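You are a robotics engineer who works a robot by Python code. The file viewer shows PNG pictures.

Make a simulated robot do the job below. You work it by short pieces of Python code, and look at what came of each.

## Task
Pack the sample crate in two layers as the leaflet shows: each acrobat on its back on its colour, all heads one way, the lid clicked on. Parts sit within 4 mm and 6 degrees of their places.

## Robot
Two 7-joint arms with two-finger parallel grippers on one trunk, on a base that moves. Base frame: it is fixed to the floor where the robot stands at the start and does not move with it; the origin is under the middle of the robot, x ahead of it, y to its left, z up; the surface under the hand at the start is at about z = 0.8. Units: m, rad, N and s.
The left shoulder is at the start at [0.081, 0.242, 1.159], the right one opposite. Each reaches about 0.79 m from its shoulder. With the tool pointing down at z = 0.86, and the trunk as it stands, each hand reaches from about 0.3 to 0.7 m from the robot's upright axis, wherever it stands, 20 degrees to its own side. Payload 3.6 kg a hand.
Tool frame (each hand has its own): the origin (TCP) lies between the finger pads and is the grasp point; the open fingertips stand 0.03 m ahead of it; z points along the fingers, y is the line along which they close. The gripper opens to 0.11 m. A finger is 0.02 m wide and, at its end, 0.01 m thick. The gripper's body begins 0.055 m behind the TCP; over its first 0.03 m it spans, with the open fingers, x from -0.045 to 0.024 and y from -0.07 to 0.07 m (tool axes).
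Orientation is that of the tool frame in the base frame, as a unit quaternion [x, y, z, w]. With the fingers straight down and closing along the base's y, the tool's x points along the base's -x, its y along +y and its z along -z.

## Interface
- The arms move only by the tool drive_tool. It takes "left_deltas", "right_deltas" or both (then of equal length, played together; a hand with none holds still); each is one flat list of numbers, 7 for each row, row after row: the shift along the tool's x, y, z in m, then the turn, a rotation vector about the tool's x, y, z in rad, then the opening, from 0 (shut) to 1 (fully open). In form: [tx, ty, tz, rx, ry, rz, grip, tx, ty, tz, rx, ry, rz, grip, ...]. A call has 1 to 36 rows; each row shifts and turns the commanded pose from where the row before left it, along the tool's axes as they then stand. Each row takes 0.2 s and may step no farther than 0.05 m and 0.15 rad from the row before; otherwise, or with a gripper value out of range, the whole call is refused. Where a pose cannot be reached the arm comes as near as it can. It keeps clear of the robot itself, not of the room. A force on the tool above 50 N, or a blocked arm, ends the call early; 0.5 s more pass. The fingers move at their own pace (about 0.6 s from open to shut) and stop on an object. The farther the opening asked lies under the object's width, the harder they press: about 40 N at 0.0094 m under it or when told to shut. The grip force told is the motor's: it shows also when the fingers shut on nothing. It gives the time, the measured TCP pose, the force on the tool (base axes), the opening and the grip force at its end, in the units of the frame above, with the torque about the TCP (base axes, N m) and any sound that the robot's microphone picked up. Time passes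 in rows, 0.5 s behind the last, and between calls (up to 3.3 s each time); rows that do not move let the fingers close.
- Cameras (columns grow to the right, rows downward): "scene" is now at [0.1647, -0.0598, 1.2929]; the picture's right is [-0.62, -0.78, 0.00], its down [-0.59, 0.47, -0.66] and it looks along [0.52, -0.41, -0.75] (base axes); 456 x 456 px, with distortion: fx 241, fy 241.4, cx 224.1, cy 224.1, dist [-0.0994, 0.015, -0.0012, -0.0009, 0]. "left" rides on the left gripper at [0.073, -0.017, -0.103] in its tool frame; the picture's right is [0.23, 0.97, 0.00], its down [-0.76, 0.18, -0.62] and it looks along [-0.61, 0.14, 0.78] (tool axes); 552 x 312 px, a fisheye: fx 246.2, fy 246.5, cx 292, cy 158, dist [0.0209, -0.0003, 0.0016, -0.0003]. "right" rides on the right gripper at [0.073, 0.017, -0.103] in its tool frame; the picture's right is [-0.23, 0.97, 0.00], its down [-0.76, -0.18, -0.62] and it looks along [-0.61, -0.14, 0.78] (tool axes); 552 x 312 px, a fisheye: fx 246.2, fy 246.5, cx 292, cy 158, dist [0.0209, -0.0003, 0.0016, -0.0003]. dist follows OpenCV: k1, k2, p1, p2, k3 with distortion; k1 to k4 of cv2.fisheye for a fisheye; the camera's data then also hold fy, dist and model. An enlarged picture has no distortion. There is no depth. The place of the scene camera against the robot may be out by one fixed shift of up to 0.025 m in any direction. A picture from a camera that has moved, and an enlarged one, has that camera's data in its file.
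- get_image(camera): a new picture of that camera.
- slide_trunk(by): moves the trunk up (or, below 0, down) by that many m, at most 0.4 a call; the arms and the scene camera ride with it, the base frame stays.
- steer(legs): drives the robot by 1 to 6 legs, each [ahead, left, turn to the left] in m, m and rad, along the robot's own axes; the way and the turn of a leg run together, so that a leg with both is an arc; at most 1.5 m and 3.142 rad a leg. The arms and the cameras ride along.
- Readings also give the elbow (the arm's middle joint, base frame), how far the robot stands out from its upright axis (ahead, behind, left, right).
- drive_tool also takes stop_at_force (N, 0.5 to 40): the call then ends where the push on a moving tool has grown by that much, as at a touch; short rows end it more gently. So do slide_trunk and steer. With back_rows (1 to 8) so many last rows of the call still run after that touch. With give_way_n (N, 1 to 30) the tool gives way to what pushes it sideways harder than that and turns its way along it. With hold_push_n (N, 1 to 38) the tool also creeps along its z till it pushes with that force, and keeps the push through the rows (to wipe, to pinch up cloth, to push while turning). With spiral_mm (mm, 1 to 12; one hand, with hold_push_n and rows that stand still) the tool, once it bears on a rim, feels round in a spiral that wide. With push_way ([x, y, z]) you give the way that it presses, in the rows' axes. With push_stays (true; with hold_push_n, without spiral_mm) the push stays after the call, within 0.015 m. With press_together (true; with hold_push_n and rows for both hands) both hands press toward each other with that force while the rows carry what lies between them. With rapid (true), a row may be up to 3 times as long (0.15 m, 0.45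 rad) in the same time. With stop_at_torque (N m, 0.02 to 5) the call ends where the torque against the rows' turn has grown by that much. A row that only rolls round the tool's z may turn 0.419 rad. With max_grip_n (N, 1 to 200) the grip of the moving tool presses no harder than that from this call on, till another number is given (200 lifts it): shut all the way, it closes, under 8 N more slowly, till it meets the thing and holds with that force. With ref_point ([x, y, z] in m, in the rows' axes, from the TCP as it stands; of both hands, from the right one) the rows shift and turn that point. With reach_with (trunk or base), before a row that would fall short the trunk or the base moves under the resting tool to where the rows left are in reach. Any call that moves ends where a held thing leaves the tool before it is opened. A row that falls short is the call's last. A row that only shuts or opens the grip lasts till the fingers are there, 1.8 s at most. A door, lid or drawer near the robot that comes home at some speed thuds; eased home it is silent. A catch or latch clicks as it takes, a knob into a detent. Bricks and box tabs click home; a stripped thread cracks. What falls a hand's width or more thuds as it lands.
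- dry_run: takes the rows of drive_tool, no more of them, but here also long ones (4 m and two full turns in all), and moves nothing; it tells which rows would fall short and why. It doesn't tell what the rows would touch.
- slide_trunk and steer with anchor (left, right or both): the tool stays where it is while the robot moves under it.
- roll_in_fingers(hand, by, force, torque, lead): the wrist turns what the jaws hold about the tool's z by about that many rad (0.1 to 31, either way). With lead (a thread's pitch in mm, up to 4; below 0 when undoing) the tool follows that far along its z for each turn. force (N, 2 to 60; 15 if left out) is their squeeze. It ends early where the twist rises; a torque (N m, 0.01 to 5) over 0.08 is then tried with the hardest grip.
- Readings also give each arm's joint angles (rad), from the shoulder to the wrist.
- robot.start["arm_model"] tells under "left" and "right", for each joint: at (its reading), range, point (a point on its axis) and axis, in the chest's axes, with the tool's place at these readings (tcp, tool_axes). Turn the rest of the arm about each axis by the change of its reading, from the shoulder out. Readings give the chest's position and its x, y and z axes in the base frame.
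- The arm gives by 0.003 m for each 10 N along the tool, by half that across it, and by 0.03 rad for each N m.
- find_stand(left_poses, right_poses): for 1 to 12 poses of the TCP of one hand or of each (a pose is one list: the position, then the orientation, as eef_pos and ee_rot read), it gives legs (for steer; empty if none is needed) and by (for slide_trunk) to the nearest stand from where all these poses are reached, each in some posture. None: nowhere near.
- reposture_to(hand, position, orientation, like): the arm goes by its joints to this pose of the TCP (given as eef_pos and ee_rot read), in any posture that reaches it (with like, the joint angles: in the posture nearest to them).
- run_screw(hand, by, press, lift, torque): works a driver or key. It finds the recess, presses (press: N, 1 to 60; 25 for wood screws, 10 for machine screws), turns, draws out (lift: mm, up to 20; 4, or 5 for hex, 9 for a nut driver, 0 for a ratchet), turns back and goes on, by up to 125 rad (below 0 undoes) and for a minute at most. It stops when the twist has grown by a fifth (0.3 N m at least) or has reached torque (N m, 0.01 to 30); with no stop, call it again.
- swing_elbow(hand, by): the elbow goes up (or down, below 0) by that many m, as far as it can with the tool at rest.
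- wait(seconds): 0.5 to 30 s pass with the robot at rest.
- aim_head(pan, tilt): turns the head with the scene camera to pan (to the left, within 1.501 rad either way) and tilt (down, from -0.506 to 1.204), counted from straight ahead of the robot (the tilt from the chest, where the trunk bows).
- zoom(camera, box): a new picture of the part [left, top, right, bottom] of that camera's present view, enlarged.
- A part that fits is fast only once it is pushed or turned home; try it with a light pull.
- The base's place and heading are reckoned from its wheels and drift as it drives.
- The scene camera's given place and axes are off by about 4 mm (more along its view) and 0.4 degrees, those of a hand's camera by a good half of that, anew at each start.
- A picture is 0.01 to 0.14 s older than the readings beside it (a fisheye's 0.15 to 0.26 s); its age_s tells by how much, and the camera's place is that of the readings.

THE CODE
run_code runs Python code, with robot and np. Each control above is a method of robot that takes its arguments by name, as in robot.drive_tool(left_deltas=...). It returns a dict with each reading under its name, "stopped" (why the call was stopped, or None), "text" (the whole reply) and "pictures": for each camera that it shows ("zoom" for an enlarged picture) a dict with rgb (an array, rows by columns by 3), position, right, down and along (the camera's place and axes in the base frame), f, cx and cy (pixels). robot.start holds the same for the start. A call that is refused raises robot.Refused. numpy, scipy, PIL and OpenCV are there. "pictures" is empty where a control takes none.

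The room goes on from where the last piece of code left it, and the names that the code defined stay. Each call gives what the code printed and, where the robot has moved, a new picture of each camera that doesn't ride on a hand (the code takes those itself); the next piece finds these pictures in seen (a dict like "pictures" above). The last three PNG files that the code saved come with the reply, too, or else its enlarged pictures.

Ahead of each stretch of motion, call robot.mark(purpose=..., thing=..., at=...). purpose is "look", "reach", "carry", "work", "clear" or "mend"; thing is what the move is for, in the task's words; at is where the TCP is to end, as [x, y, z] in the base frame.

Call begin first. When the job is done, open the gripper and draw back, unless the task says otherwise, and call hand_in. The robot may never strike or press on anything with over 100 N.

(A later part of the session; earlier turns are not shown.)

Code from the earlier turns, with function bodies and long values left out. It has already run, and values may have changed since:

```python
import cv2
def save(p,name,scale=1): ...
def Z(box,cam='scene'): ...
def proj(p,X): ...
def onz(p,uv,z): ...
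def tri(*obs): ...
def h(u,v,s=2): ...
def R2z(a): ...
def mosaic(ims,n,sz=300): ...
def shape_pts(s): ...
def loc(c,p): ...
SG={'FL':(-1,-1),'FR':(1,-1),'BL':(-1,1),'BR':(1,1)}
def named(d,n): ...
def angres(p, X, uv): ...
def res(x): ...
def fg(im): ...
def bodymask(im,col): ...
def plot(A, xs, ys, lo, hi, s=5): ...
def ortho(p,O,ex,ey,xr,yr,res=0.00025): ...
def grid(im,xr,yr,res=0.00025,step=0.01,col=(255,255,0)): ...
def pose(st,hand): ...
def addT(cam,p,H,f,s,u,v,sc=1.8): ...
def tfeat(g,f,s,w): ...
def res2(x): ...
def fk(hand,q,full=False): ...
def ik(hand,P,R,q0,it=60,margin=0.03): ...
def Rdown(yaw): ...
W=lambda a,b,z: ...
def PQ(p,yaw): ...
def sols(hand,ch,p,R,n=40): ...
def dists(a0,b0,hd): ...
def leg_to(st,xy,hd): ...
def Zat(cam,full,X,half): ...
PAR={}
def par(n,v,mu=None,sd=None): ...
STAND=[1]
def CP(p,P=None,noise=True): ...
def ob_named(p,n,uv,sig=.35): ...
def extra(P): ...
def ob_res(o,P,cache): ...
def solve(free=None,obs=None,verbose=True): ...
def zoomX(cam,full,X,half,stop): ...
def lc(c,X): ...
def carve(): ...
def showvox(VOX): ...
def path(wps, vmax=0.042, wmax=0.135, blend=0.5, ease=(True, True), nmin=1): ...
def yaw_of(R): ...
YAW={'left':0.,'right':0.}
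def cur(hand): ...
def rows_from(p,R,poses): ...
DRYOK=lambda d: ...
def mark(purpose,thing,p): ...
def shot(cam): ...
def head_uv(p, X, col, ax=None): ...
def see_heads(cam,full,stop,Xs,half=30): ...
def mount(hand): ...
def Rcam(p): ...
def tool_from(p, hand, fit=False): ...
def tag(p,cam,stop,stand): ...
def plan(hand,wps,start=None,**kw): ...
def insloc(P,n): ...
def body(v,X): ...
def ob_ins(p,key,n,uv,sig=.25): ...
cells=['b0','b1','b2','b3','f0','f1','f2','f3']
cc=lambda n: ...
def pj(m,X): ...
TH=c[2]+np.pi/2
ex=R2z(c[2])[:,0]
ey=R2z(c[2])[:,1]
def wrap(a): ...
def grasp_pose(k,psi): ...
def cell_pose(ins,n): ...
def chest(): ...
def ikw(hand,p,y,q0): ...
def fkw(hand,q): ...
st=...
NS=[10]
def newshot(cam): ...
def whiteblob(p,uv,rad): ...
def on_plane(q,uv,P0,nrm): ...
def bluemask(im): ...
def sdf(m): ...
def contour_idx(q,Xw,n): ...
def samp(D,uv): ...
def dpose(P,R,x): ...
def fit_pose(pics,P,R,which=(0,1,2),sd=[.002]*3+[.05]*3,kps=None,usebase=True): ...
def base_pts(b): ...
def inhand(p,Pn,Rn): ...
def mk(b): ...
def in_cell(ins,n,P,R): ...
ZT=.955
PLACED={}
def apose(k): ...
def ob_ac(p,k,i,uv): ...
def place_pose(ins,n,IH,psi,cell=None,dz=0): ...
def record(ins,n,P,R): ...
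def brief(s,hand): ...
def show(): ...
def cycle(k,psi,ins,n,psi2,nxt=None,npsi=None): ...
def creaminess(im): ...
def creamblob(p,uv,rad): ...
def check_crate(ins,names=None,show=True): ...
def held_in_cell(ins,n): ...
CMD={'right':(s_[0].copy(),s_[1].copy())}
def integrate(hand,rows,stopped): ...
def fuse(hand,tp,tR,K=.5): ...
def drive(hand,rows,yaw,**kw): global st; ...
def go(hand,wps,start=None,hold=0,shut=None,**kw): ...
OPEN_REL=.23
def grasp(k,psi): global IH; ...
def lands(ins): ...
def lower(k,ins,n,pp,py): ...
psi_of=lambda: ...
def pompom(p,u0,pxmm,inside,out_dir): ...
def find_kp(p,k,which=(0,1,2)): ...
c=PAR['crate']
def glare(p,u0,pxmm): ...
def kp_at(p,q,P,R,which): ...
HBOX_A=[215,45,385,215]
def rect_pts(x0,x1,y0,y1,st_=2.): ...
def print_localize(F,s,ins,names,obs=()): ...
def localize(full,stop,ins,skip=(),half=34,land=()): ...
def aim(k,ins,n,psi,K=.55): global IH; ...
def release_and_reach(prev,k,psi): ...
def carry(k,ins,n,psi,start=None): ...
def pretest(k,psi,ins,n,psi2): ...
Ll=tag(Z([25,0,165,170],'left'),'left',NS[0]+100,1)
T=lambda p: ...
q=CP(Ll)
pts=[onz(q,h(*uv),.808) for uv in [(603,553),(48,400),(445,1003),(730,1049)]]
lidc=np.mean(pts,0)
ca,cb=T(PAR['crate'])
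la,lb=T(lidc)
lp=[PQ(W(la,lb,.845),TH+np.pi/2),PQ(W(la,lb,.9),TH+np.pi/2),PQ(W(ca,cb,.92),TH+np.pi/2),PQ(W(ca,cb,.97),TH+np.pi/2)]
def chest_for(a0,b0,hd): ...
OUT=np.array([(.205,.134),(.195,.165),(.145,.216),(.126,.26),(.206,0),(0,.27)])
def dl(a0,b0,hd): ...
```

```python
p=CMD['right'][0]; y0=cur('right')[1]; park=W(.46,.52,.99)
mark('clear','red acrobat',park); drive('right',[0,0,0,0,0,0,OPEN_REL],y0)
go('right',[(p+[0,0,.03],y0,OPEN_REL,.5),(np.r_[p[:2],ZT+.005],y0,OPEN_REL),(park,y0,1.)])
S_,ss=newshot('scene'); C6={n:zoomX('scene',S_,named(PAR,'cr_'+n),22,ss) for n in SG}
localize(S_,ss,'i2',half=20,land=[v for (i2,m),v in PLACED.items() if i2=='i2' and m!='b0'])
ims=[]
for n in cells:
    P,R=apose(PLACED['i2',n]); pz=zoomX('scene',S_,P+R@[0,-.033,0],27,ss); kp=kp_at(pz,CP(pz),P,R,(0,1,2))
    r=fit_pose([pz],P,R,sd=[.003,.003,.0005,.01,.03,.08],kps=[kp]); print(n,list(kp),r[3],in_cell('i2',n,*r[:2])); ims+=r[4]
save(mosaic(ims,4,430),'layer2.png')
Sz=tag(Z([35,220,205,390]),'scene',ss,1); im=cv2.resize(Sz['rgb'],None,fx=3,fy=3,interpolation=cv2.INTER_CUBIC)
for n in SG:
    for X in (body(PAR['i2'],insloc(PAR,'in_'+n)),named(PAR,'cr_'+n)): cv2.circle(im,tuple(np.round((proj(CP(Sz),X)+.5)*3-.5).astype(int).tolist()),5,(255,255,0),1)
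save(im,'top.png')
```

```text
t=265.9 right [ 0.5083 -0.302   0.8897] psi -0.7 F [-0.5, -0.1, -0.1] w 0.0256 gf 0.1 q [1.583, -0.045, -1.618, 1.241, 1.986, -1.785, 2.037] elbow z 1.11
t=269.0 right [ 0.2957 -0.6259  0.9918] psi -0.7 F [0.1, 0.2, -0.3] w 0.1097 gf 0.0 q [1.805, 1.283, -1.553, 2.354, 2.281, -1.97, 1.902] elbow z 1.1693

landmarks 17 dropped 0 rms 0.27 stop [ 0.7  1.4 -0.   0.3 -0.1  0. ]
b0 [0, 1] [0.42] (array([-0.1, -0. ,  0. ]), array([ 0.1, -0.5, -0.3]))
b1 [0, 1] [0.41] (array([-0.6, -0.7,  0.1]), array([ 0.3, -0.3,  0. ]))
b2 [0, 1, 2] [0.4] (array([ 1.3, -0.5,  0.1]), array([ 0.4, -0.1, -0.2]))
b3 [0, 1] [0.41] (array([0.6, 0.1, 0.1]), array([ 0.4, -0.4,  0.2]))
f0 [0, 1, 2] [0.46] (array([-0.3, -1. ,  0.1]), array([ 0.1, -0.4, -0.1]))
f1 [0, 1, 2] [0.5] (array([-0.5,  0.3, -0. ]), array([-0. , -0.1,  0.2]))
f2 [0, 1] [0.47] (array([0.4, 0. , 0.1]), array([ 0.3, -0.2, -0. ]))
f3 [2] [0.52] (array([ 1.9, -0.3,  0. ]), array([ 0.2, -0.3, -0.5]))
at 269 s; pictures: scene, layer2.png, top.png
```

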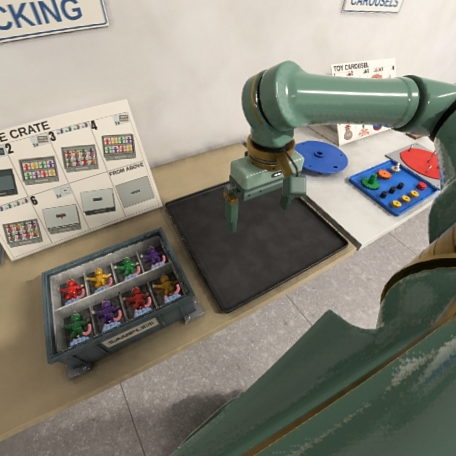

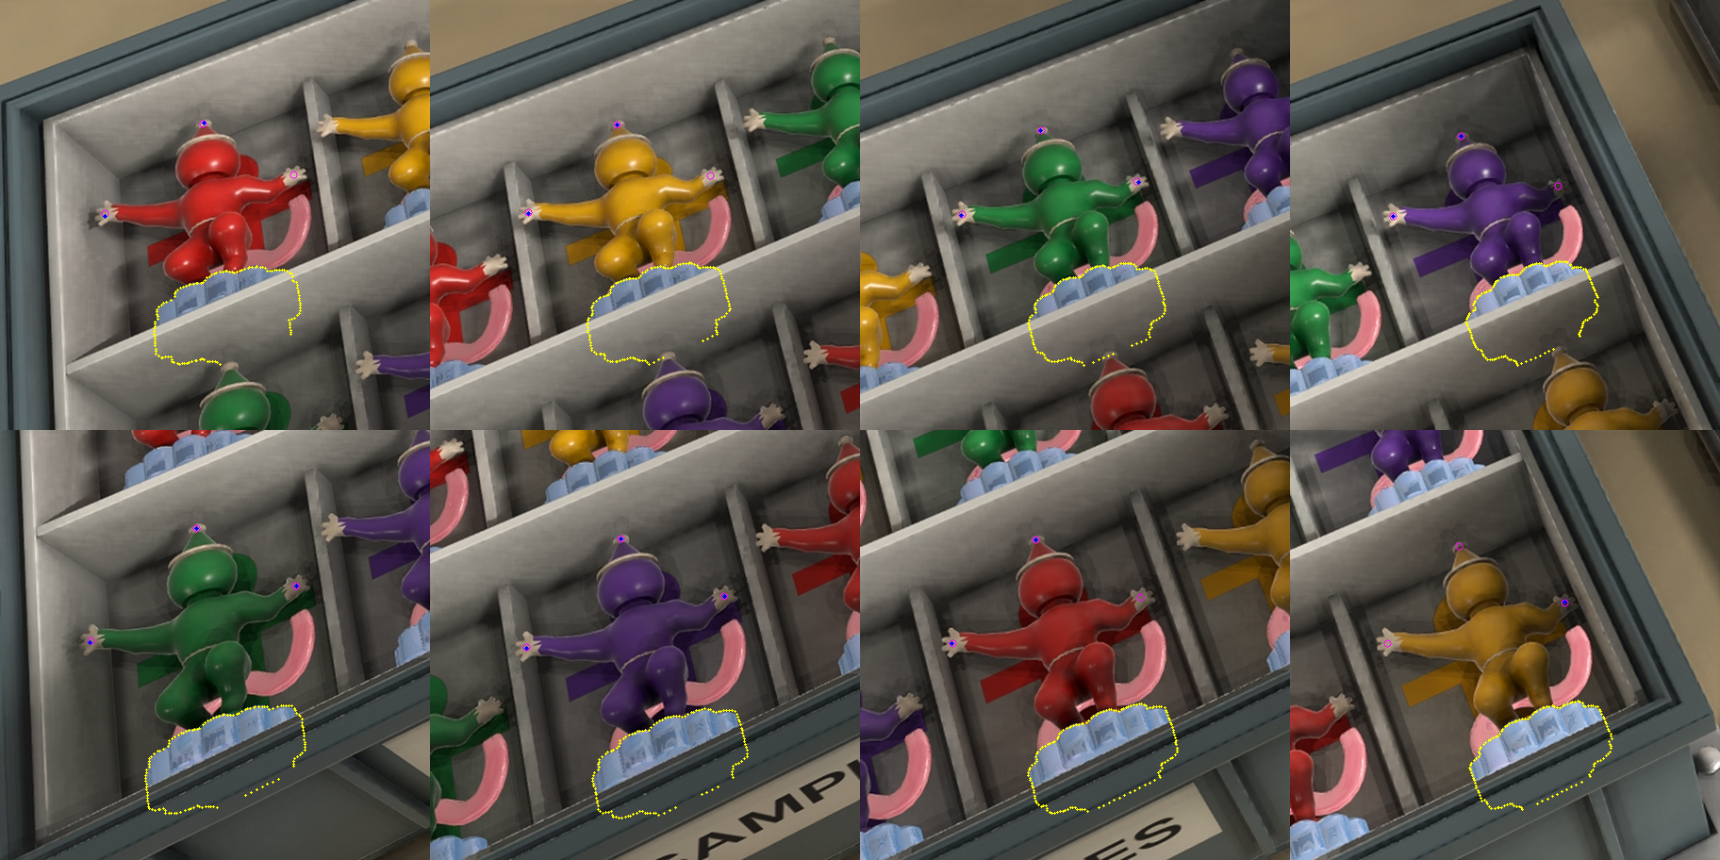

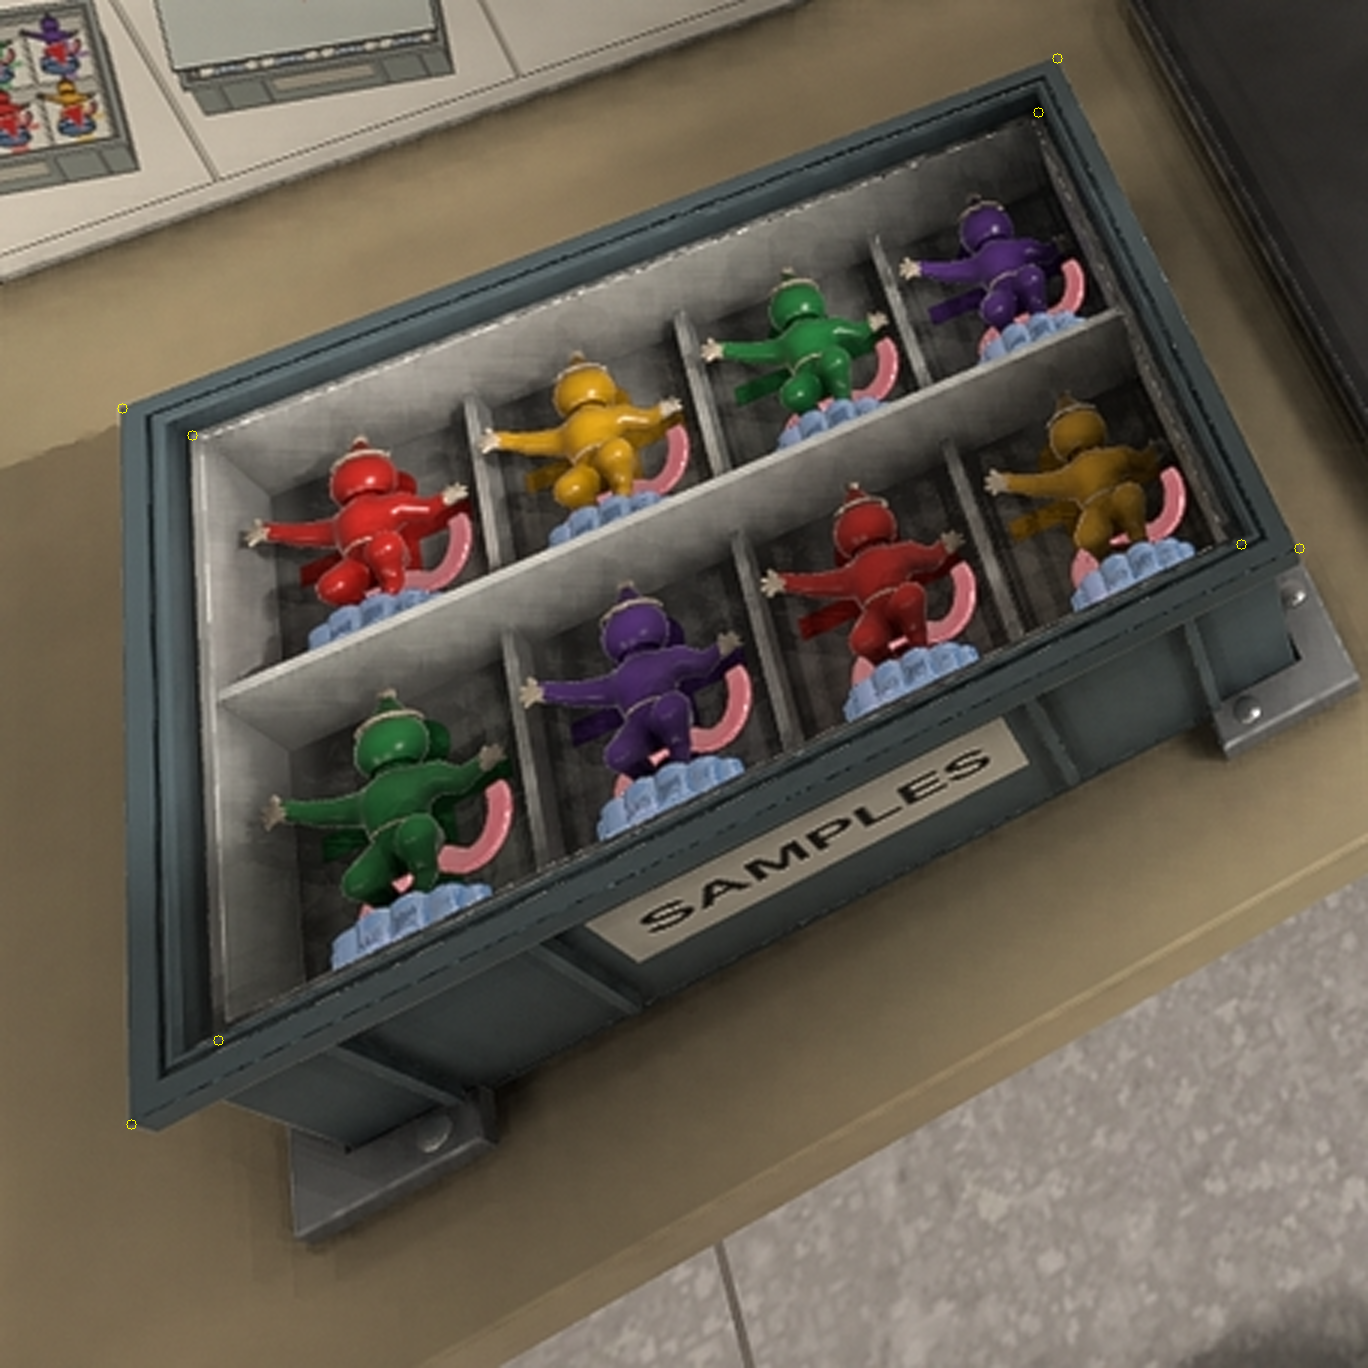

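```python
tgt=W(-.07,.14,0); hd=TH+np.radians(-38); leg=leg_to(st,tgt,hd); print(leg)
mark('reach','lid',W(la,lb,.85))
st=robot.steer(legs=[leg],anchor='left'); print(st['text'])
if not st['stopped']:
    st=robot.aim_head(pan=.62,tilt=.8); print(st['stopped'],st['head pan, tilt'],T(st['robot x, y, heading']),np.degrees(st['robot x, y, heading'][2]-TH))
```

```text
[-0.04699498619618032, 0.30946781850132915, -0.8439883024779254]
time_s: 276.2
left_eef_pos: [0.6389, -0.0829, 0.9713]
left_ee_rot: [-0.545, 0.838, -0.003, 0.0]
left_wrist_force: [0.0, 0.0, 0.6]
left_wrist_torque: [-0.04, 0.0, 0.02]
left_grip_width: 0.0432
left_grasp_force: 0.0
left_joint angles: [2.126, 1.702, -1.925, 2.431, -2.241, 1.984, -0.815]
left_elbow: [0.6824, 0.2031, 1.1461]
right_eef_pos: [0.066, -0.4476, 0.9918]
right_ee_rot: [0.593, 0.805, -0.002, 0.001]
right_wrist_force: [-0.6, 0.9, -0.1]
right_wrist_torque: [0.02, 0.0, 0.04]
right_grip_width: 0.1097
right_grasp_force: 0.1
right_joint angles: [1.805, 1.283, -1.553, 2.354, 2.281, -1.972, 1.904]
right_elbow: [-0.222, -0.4129, 1.1673]
trunk travel left (down, up): [-0.276, 0.487]
robot x, y, heading: [0.1575, 0.0075, -1.085]
stands out: [0.415, 0.306, 0.622, 0.596]
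chest position: [0.1864, -0.0453, 1.1642]
chest axes: [[0.4583, -0.8725, -0.1695], [0.8853, 0.465, 0.0], [0.0788, -0.15, 0.9855]]
head pan, tilt: [-0.67, 0.848]
None [0.621, 0.799] [-0.069   0.1417] -38.91740269085495
at 278 s; pictures: scene
```

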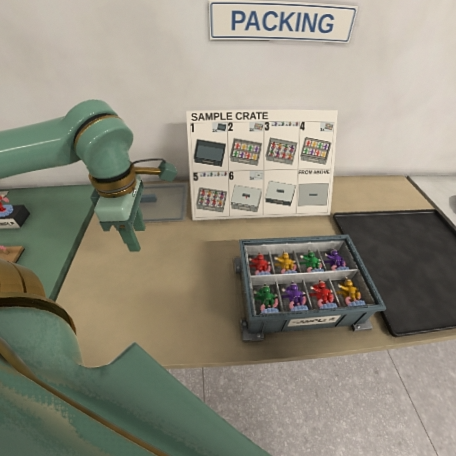

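```python
STAND[0]=2
LF,sl=newshot('left'); Ll2=tag(Z([25,0,165,170],'left'),'left',sl,2); save(Ll2,'Ll2.png',2)
S_,ss=newshot('scene'); Sl=tag(Z([95,160,205,240]),'scene',ss,2); save(Sl,'Sl.png',2.4)
Sc2=tag(Z([225,215,395,355]),'scene',ss,2); save(Sc2,'Sc2.png',3)
```

```text
at 278 s; pictures: Ll2.png, Sl.png, Sc2.png
```

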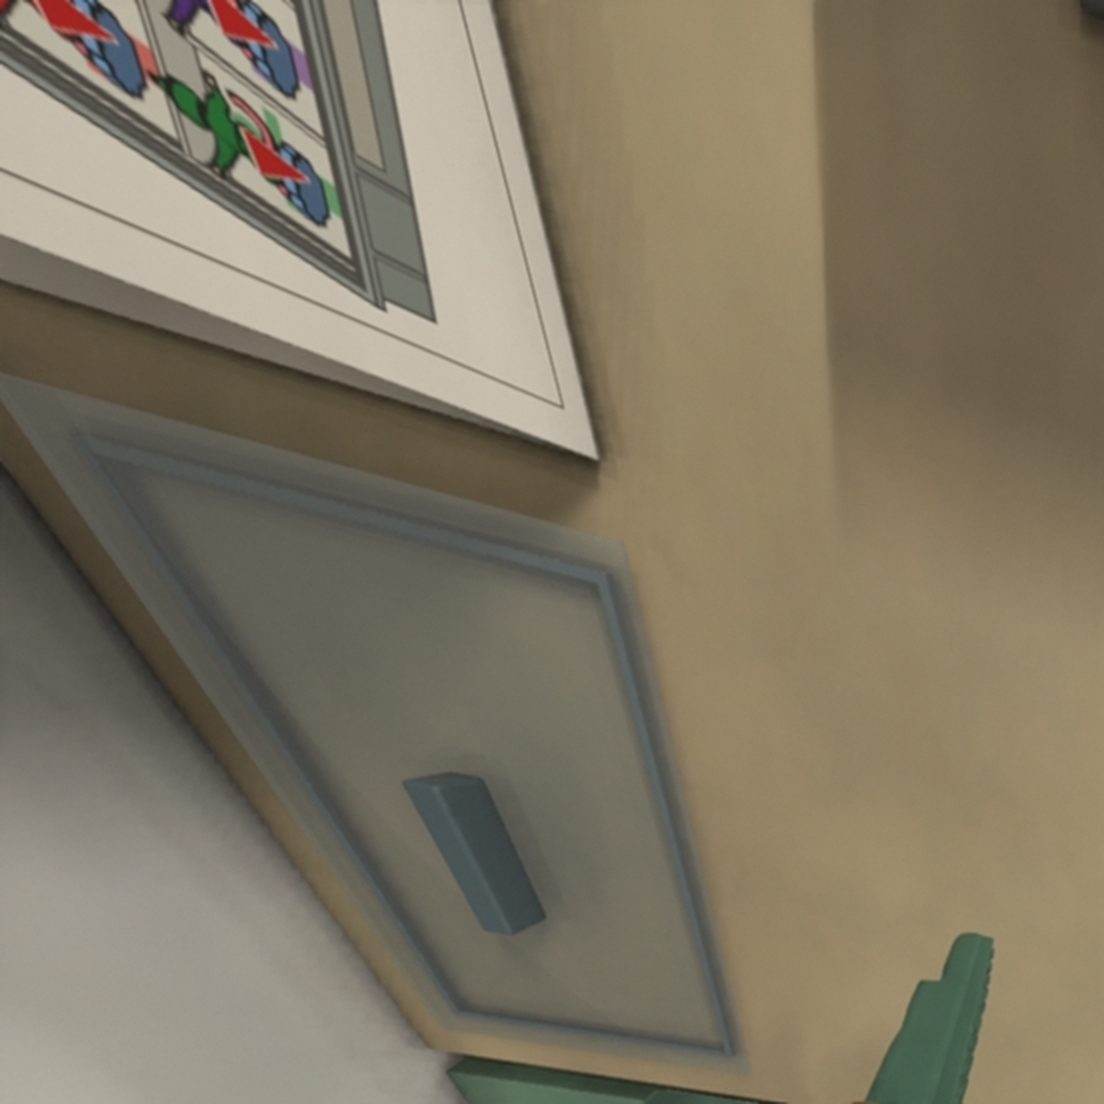

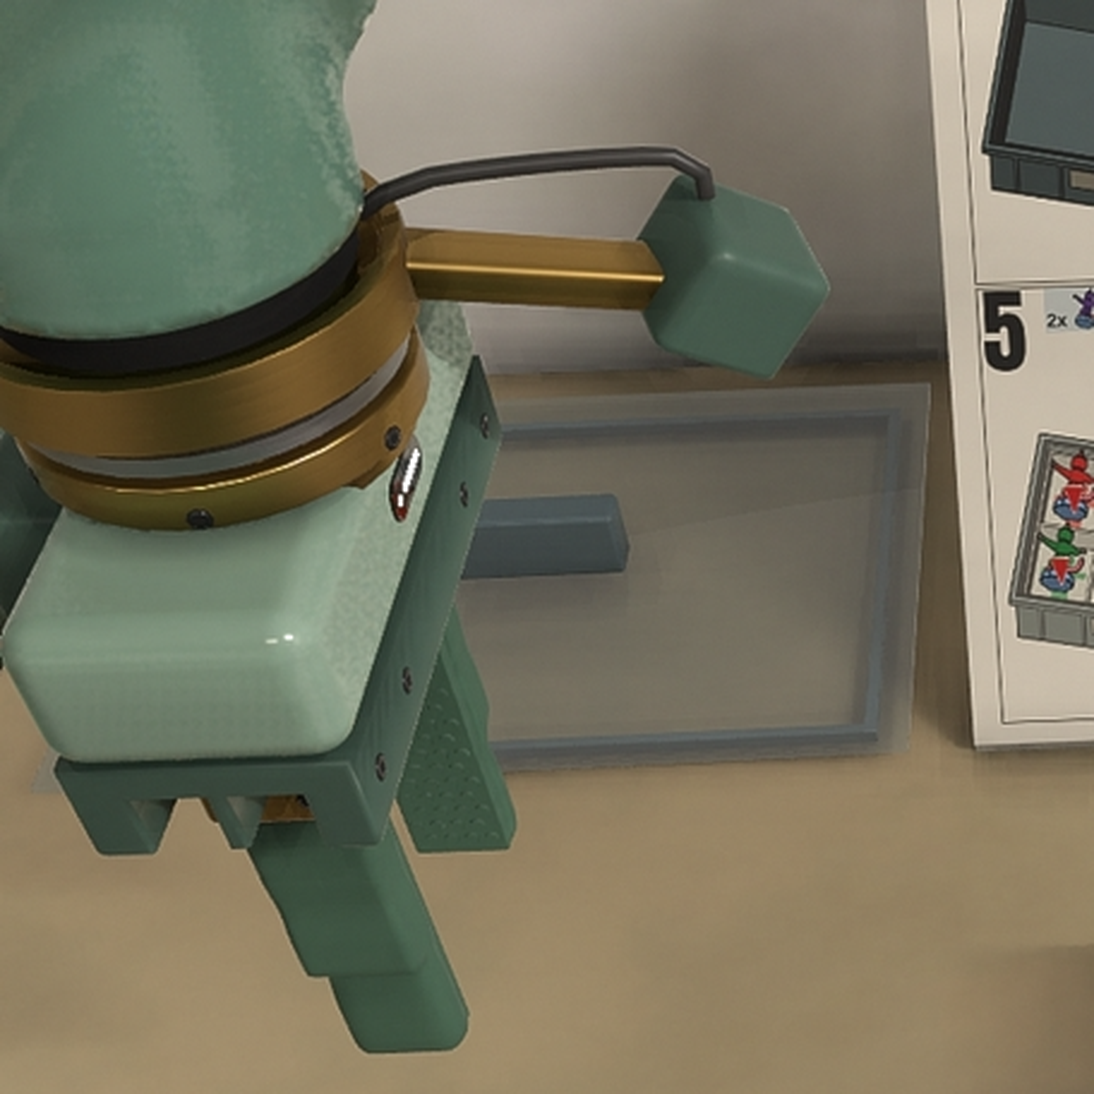

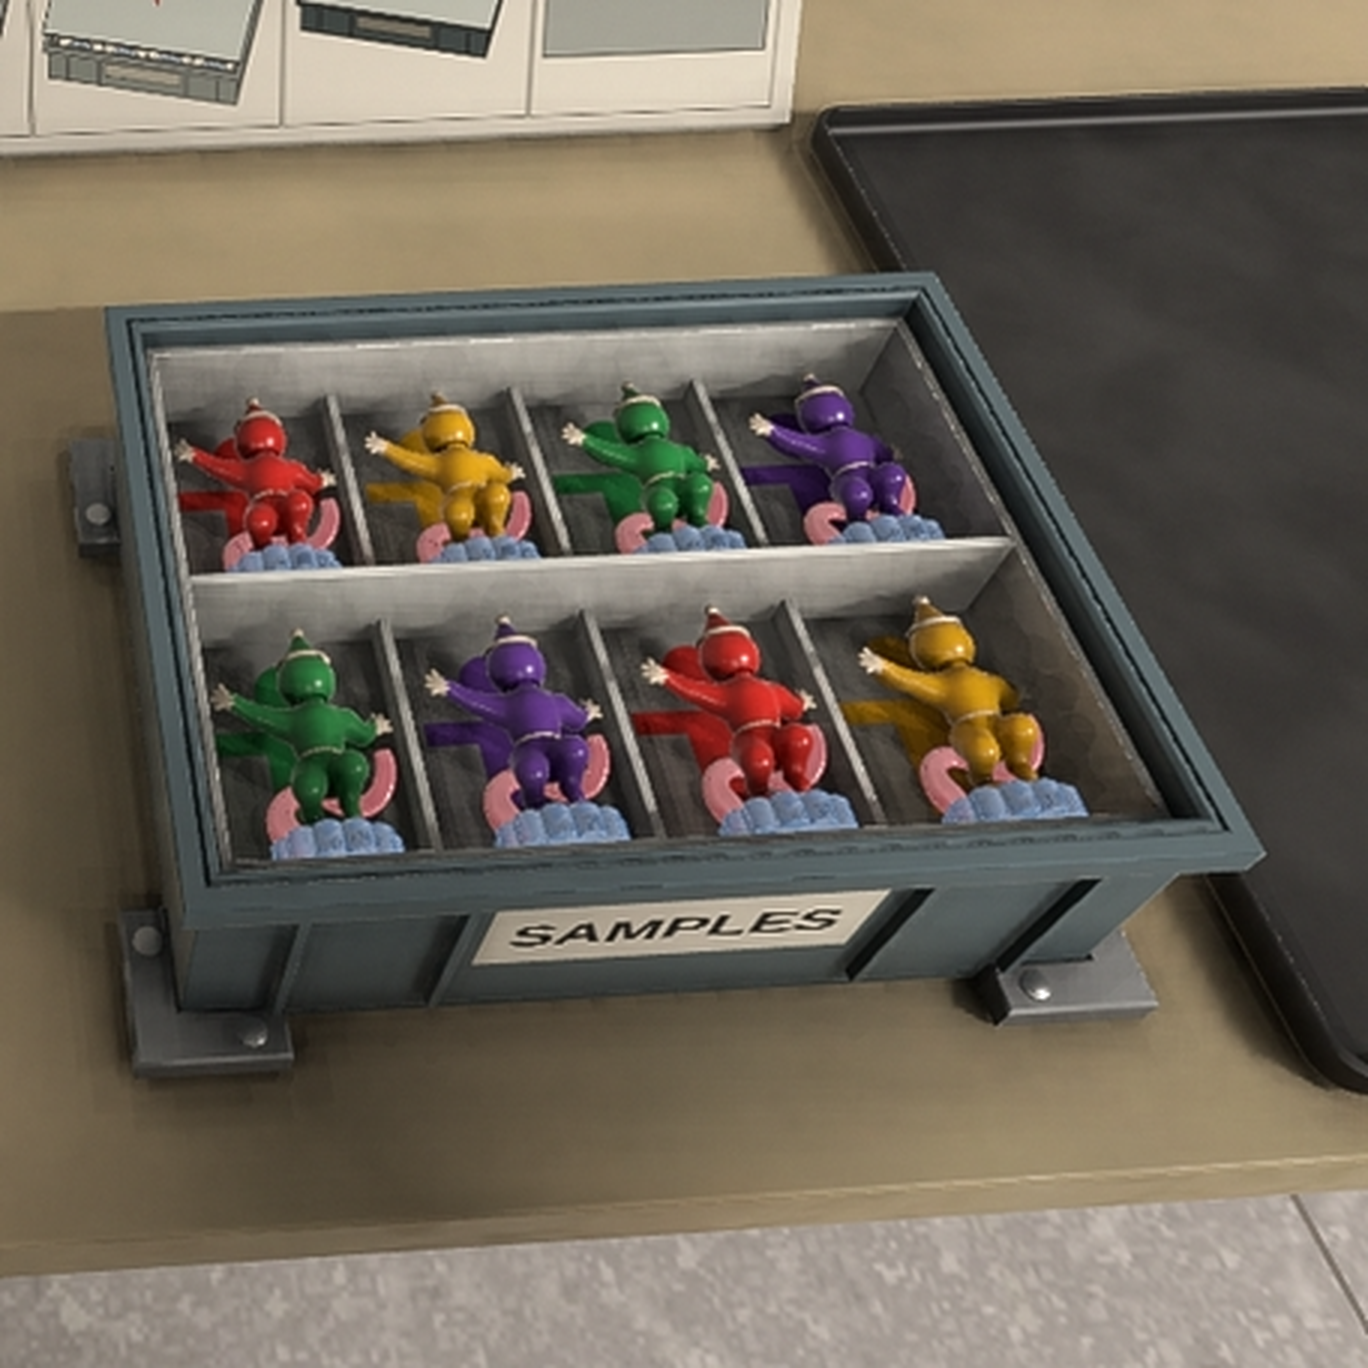

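```python
q2=CP(Ll2); pts2=[onz(q2,h(*uv),.808) for uv in [(611,573),(74,432),(459,1012),(735,1053)]]
print([((T(a)-T(b))*1000).round(1) for a,b in zip(pts2,pts)],(T(onz(q2,h(598,460),.806))-T(onz(q,h(587,434),.806)))*1000)
lidc2=np.mean(pts2,0); d_=(pts2[0]+pts2[1]-pts2[2]-pts2[3]); lyaw=np.arctan2(d_[1],d_[0]); print(T(lidc2),np.degrees(lyaw-c[2]))
for z in (.828,.832,.836): print(z,[((T(onz(q2,h(*uv),z))-T(lidc2))*1000).round(1) for uv in [(404,783),(443,777),(490,932),(512,935)]])
for z in (.810,.813,.816): print('handle foot',z,[((T(onz(q2,h(*uv),z))-T(lidc2))*1000).round(1) for uv in [(483,778),(546,917)]],'plate',[((T(onz(q2,h(*uv),z))-T(lidc2))*1000).round(1) for uv in [(625,540),(751,1070)]])
qs=CP(Sc2); print('crate by scene',[((T(onz(qs,h(*uv,3),.890))-T(named(PAR,'cr_'+n)))*1000).round(1) for n,uv in dict(BL=(106,308),BR=(934,270),FR=(1268,852),FL=(186,907)).items()])
del CMD['left']; YAW['left']=TH+np.pi/2; yL=lyaw+np.pi; hv=np.r_[lidc2[:2],.895]
rows,S=plan('left',[(np.r_[lidc2[:2]-.03*ey[:2],.93],yL,.33),(hv+[0,0,.006],yL,.33,.6),(hv,yL,.33,.2)])
print(len(rows)//7,robot.dry_run(left_deltas=rows+[0,0,.055,0,0,0,.3])['text'])
```

```text
[array([ 4.1, -2.2]), array([ 4.6, -2.7]), array([ 5.5, -4. ]), array([ 6.5, -1.4])] [ 3.7971 -2.9513]
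[-0.2305  0.8909] 0.5334236585767113
0.828 [array([28.6, 15.5]), array([34.8, -2.3]), array([-40.7,  13. ]), array([-40.1,   2.5])]
0.832 [array([30.3, 11. ]), array([36.4, -6.5]), array([-37.9,   8.5]), array([-37.3,  -1.7])]
0.836 [array([31.9,  6.6]), array([ 37.9, -10.7]), array([-35.1,   4.1]), array([-34.5,  -6. ])]
handle foot 0.81 [array([31.4, -1.4]), array([-36.8,  -1.4])] plate [array([129.1, -91. ]), array([-127.7,  -92.3])]
handle foot 0.813 [array([32.5, -4.4]), array([-34.9,  -4.4])] plate [array([129.1, -92.9]), array([-124.7,  -94.2])]
handle foot 0.816 [array([33.6, -7.3]), array([-33. ,  -7.3])] plate [array([129.1, -94.8]), array([-121.8,  -96.1])]
crate by scene [array([ 7.6, -6.2]), array([ 8.2, -5.9]), array([ 7.5, -6.8]), array([ 6.8, -4.2])]
10 every row is in reach
at 278 s; pictures: scene
```

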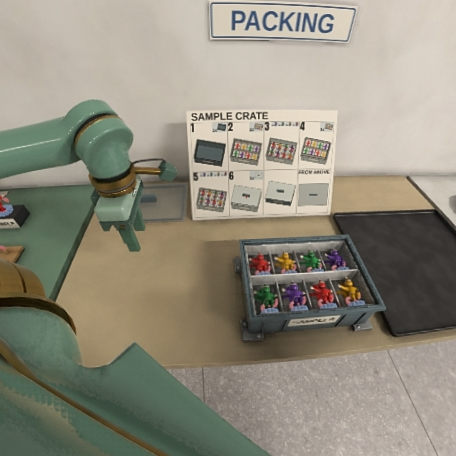

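```python
mark('reach','lid',np.r_[lidc2[:2],.848])
drive('left',rows,yL)
L7,sl=newshot('left'); save(L7,'L7.png',2)
q=CP(L7); lx=R2z(lyaw)[:,0]; ly=R2z(lyaw)[:,1]
Lh=zoomX('left',L7,np.r_[lidc2[:2],.825],75,sl); save(Lh,'Lh.png',2)
xr=(-.145,.10); yr=(-.11,.11); save(grid(ortho(q,np.r_[lidc2[:2],.811],lx,ly,xr,yr,.0002),xr,yr,.0002,.01),'lo.png')
```

```text
t=280.3 left [ 0.9117 -0.1393  0.8943] psi 90.5 F [0.3, -0.7, 0.3] w 0.0364 gf 0.1 q [1.796, 1.225, -1.953, 1.098, -1.847, 1.534, -1.487] elbow z 1.1586
at 280 s; pictures: scene, L7.png, Lh.png, lo.png
```

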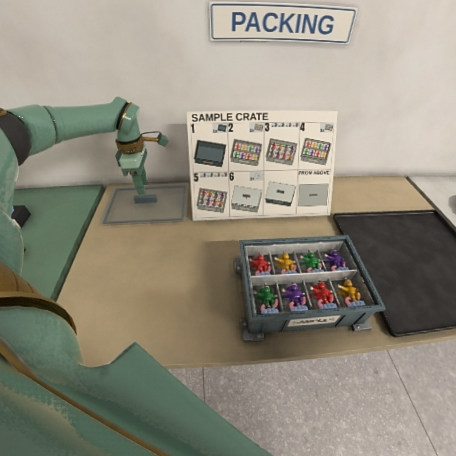

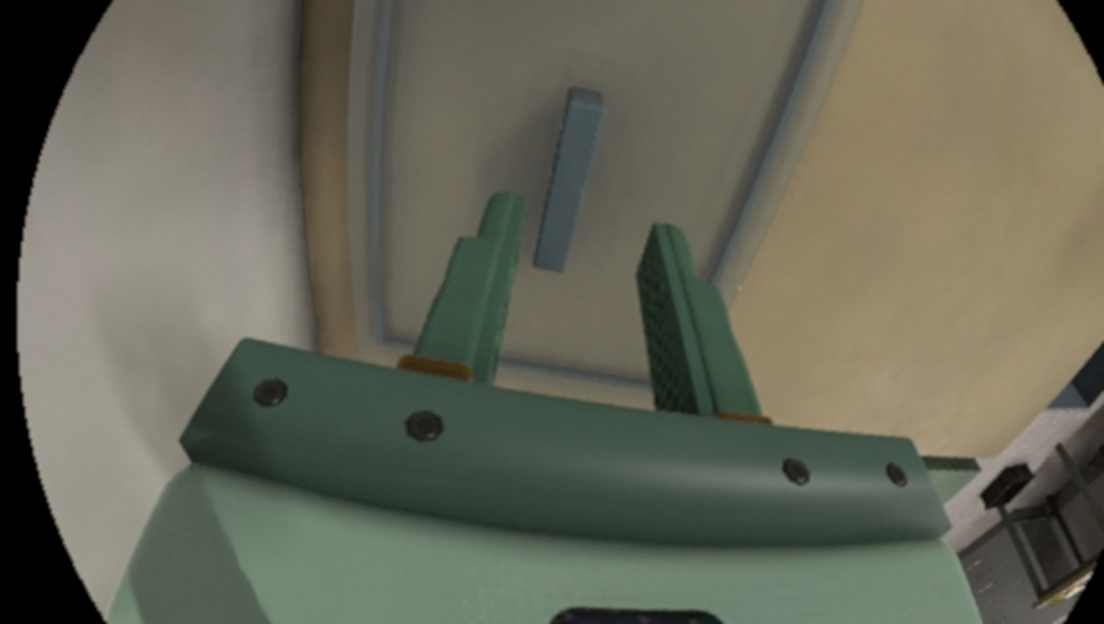

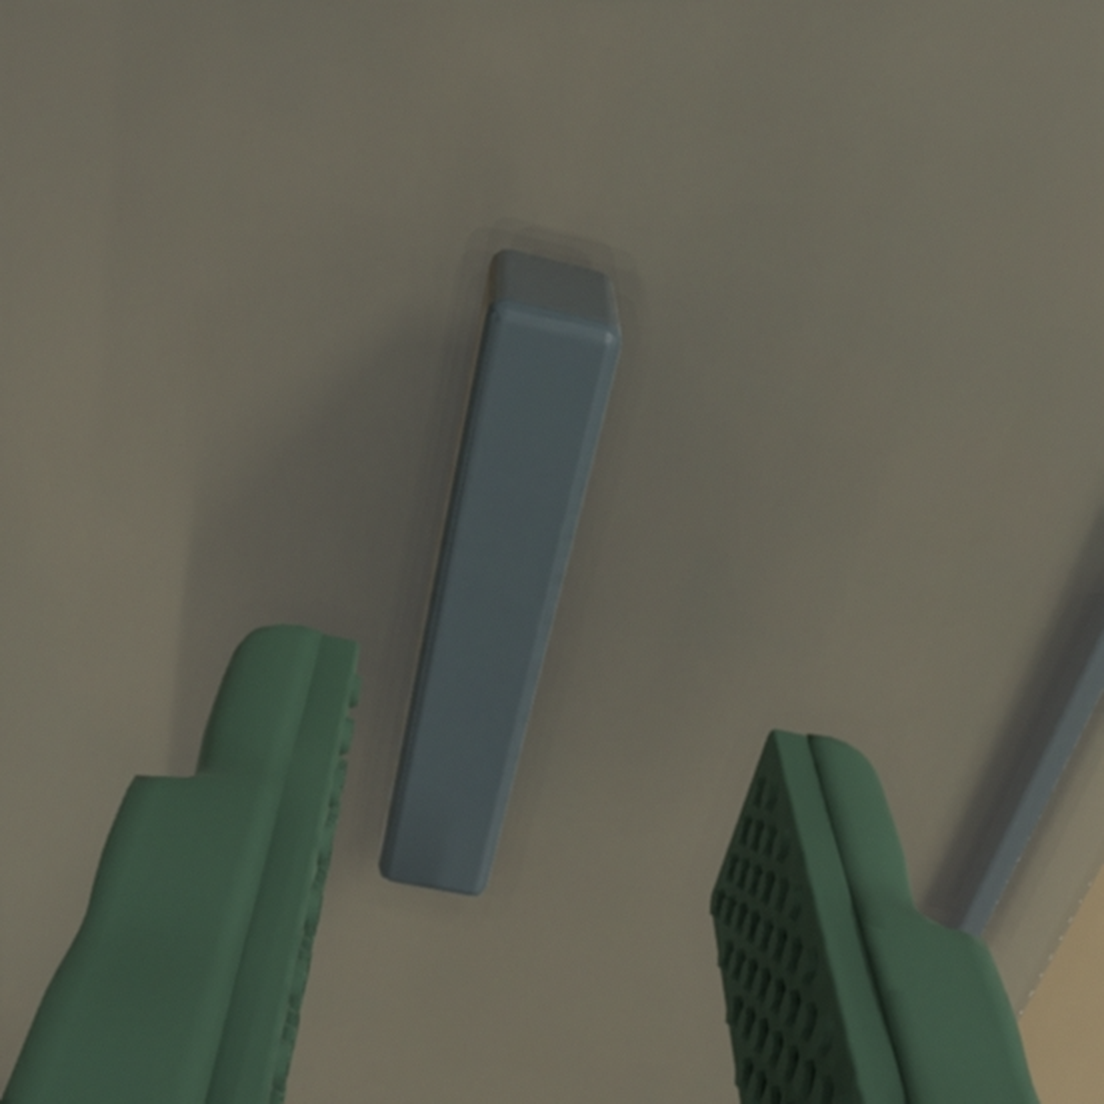

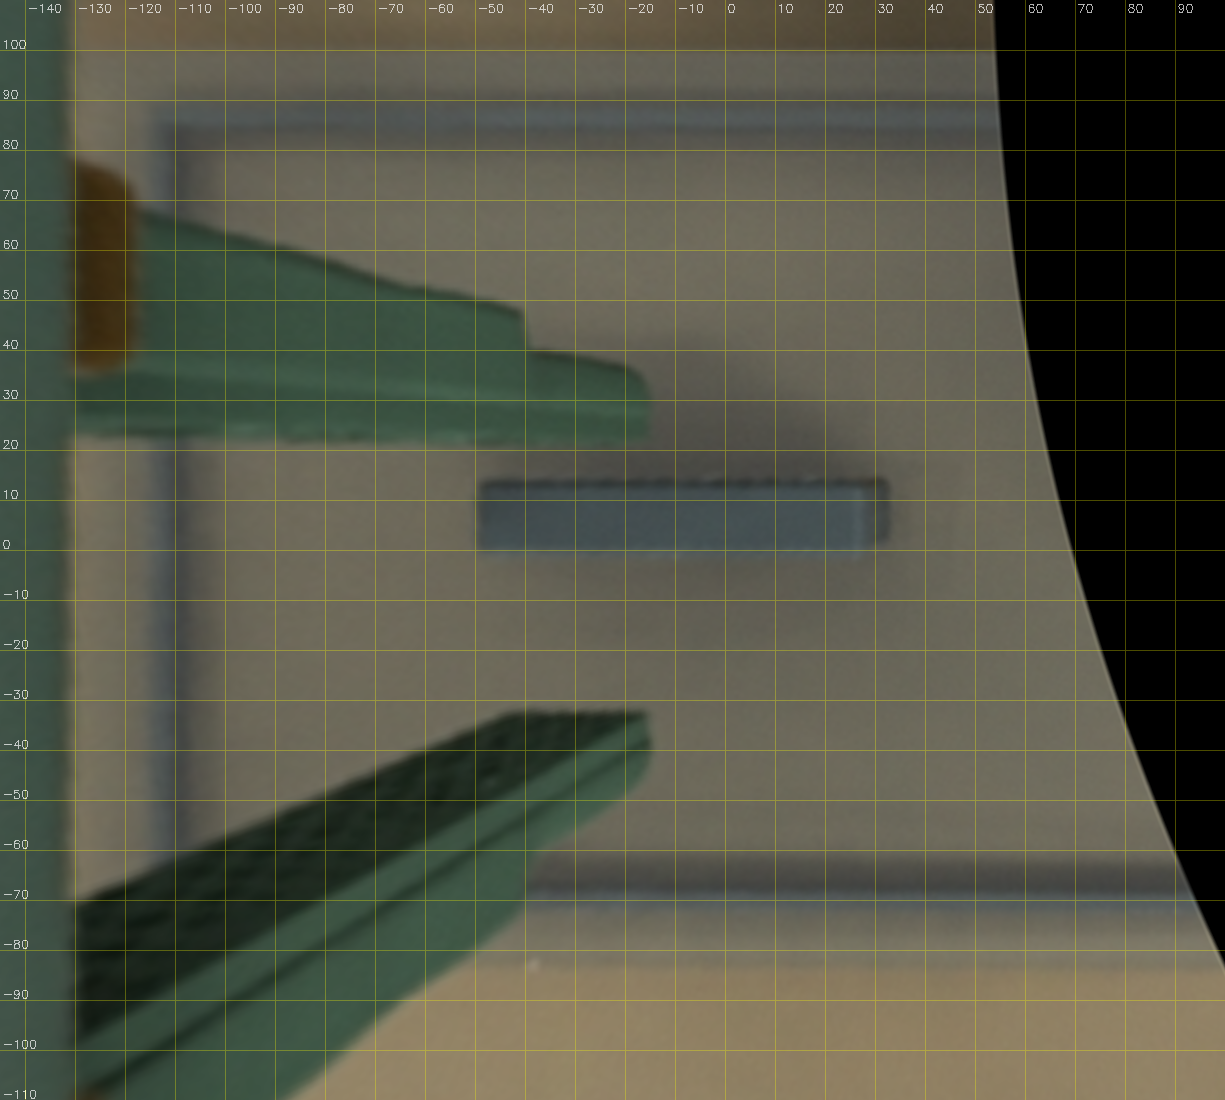

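```python
qa,qb=CP(Lh),CP(Ll2); H_=[]
for a,b in [((490,308),(402,782)),((620,336),(443,777)),((378,879),(490,933)),((486,896),(510,936)),((610,273),(483,778))]:
    X,e=tri((qa,h(*a)),(qb,h(*b))); H_.append(X); print(((X-np.r_[lidc2[:2],0])@R2z(lyaw)*1000).round(1),e)
X,e=tri((CP(L7),h(380,345)),(qb,h(459,1012))); print('plug BL',((X-np.r_[lidc2[:2],0])@R2z(lyaw)*1000).round(1),e)
tp,tR=tool_from(L7,'left'); print(((tp-np.r_[lidc2[:2],0])@R2z(lyaw)*1000).round(1),np.degrees(tR[:2,2]))
S_,ss=newshot('scene'); Sl=tag(Z([95,165,195,235]),'scene',ss,2); save(Sl,'Sl.png',2.8)
```

```text
[ 30.4  13.6 829.9] [0.6, 0.6]
[ 32.    0.3 825.4] [1.7, 1.7]
[-40.4  13.8 827.3] [1.0, 1.0]
[-37.5   0.2 831.1] [1.0, 1.0]
[ 31.2   0.8 807.3] [0.7, 0.7]
plug BL [-124.5   90.2  801.8] [0.2, 0.2]
[  0.4   1.2 895. ] [-0.0784 -0.1121]
at 280 s; pictures: Sl.png
```

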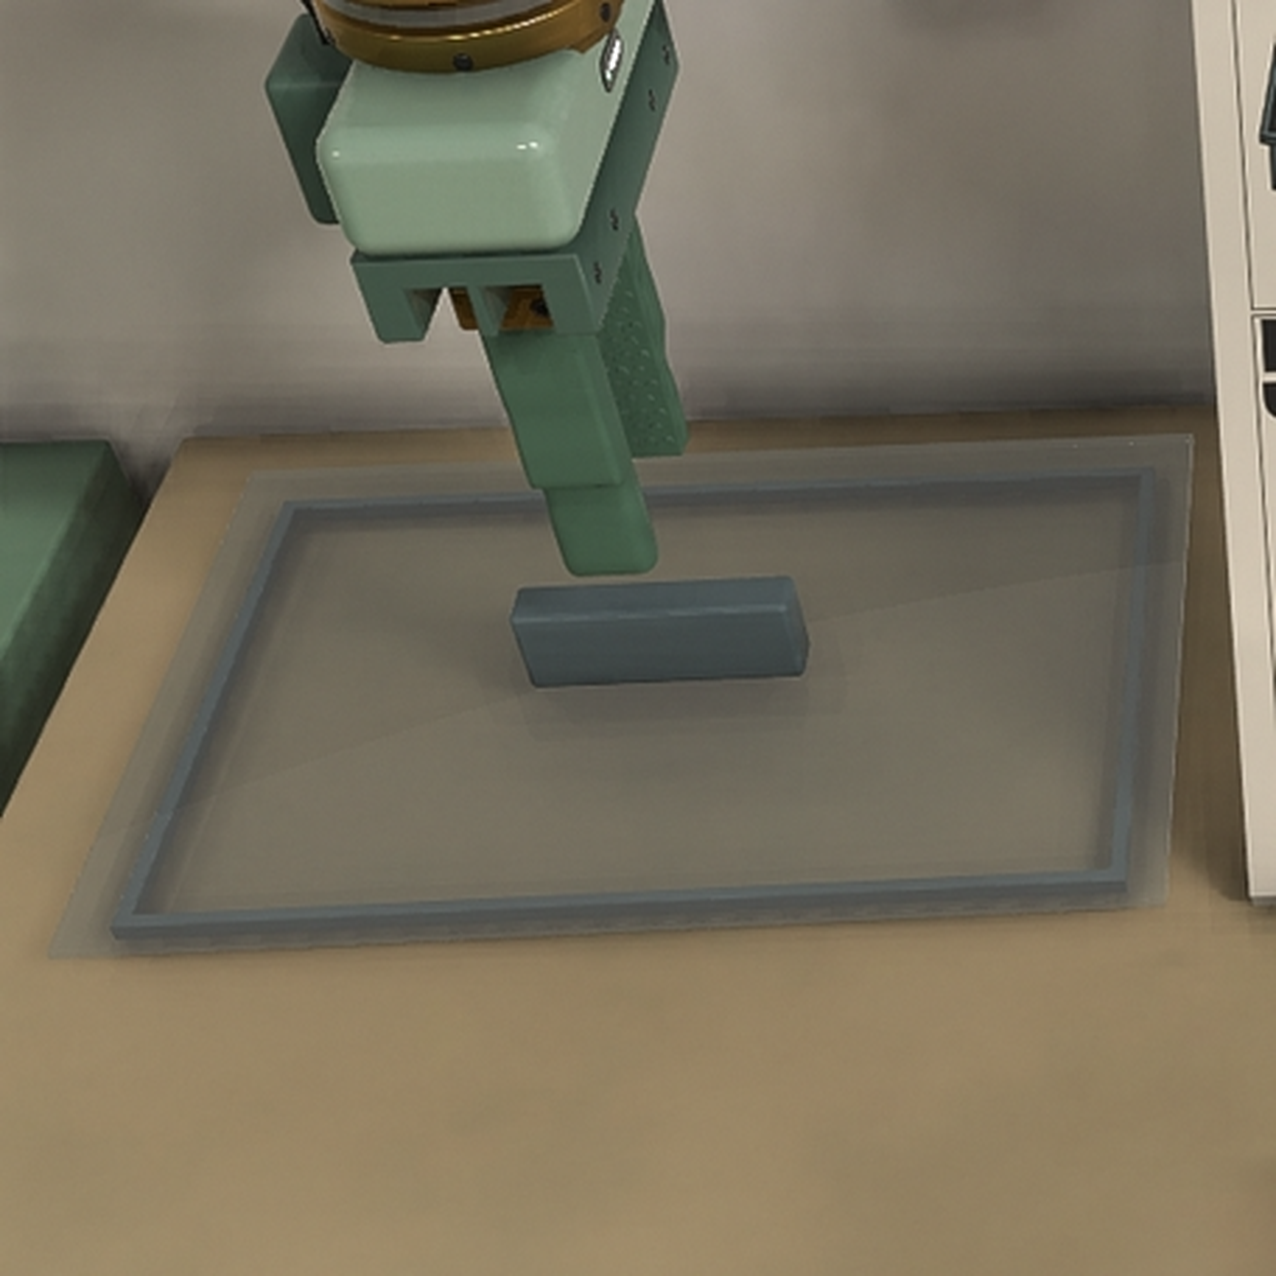

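```python
hc=np.r_[lidc2[:2],0]+R2z(lyaw)@[-.0037,.0073,0]; gp=hc+[0,0,.843]
CMD['left']=(tp.copy(),tR.copy()); mark('reach','lid',gp)
go('left',[(gp+[0,0,.032],yL,.3,.5),(gp,yL,.24,.4)],shut=0,hold=1)
L8,sl=newshot('left'); save(L8,'L8.png',2); tp8,tR8=tool_from(L8,'left'); print(tp8,np.degrees(tR8[:2,2]),np.degrees(yaw_of(tR8)-yL),st['left_wrist_torque'])
Lz=tag(Z([150,0,450,300],'left'),'left',sl,2)
xr=(-.145,.07); yr=(-.11,.11)
def tool_ortho(p,depth,xr,yr,res=.0002):
    tp,tR=tool_from(p,'left',True); return grid(ortho(CP(p),tp+tR[:,2]*depth,tR[:,0],-tR[:,1],xr,yr,res),xr,yr,res,.01)
save(tool_ortho(L8,.036,xr,yr),'lo.png')
```

```text
t=282.8 left [ 0.9166 -0.1385  0.8433] psi 90.7 F [-0.5, 0.2, 2.5] w 0.0133 gf 40.1 q [1.635, 1.162, -1.922, 0.981, -1.74, 1.393, -1.496] elbow z 1.136
[ 0.9161 -0.1403  0.8436] [-0.0478 -0.1701] -0.1420094674130527 [0.45, 0.01, -0.01]
at 283 s; pictures: scene, L8.png, lo.png
```

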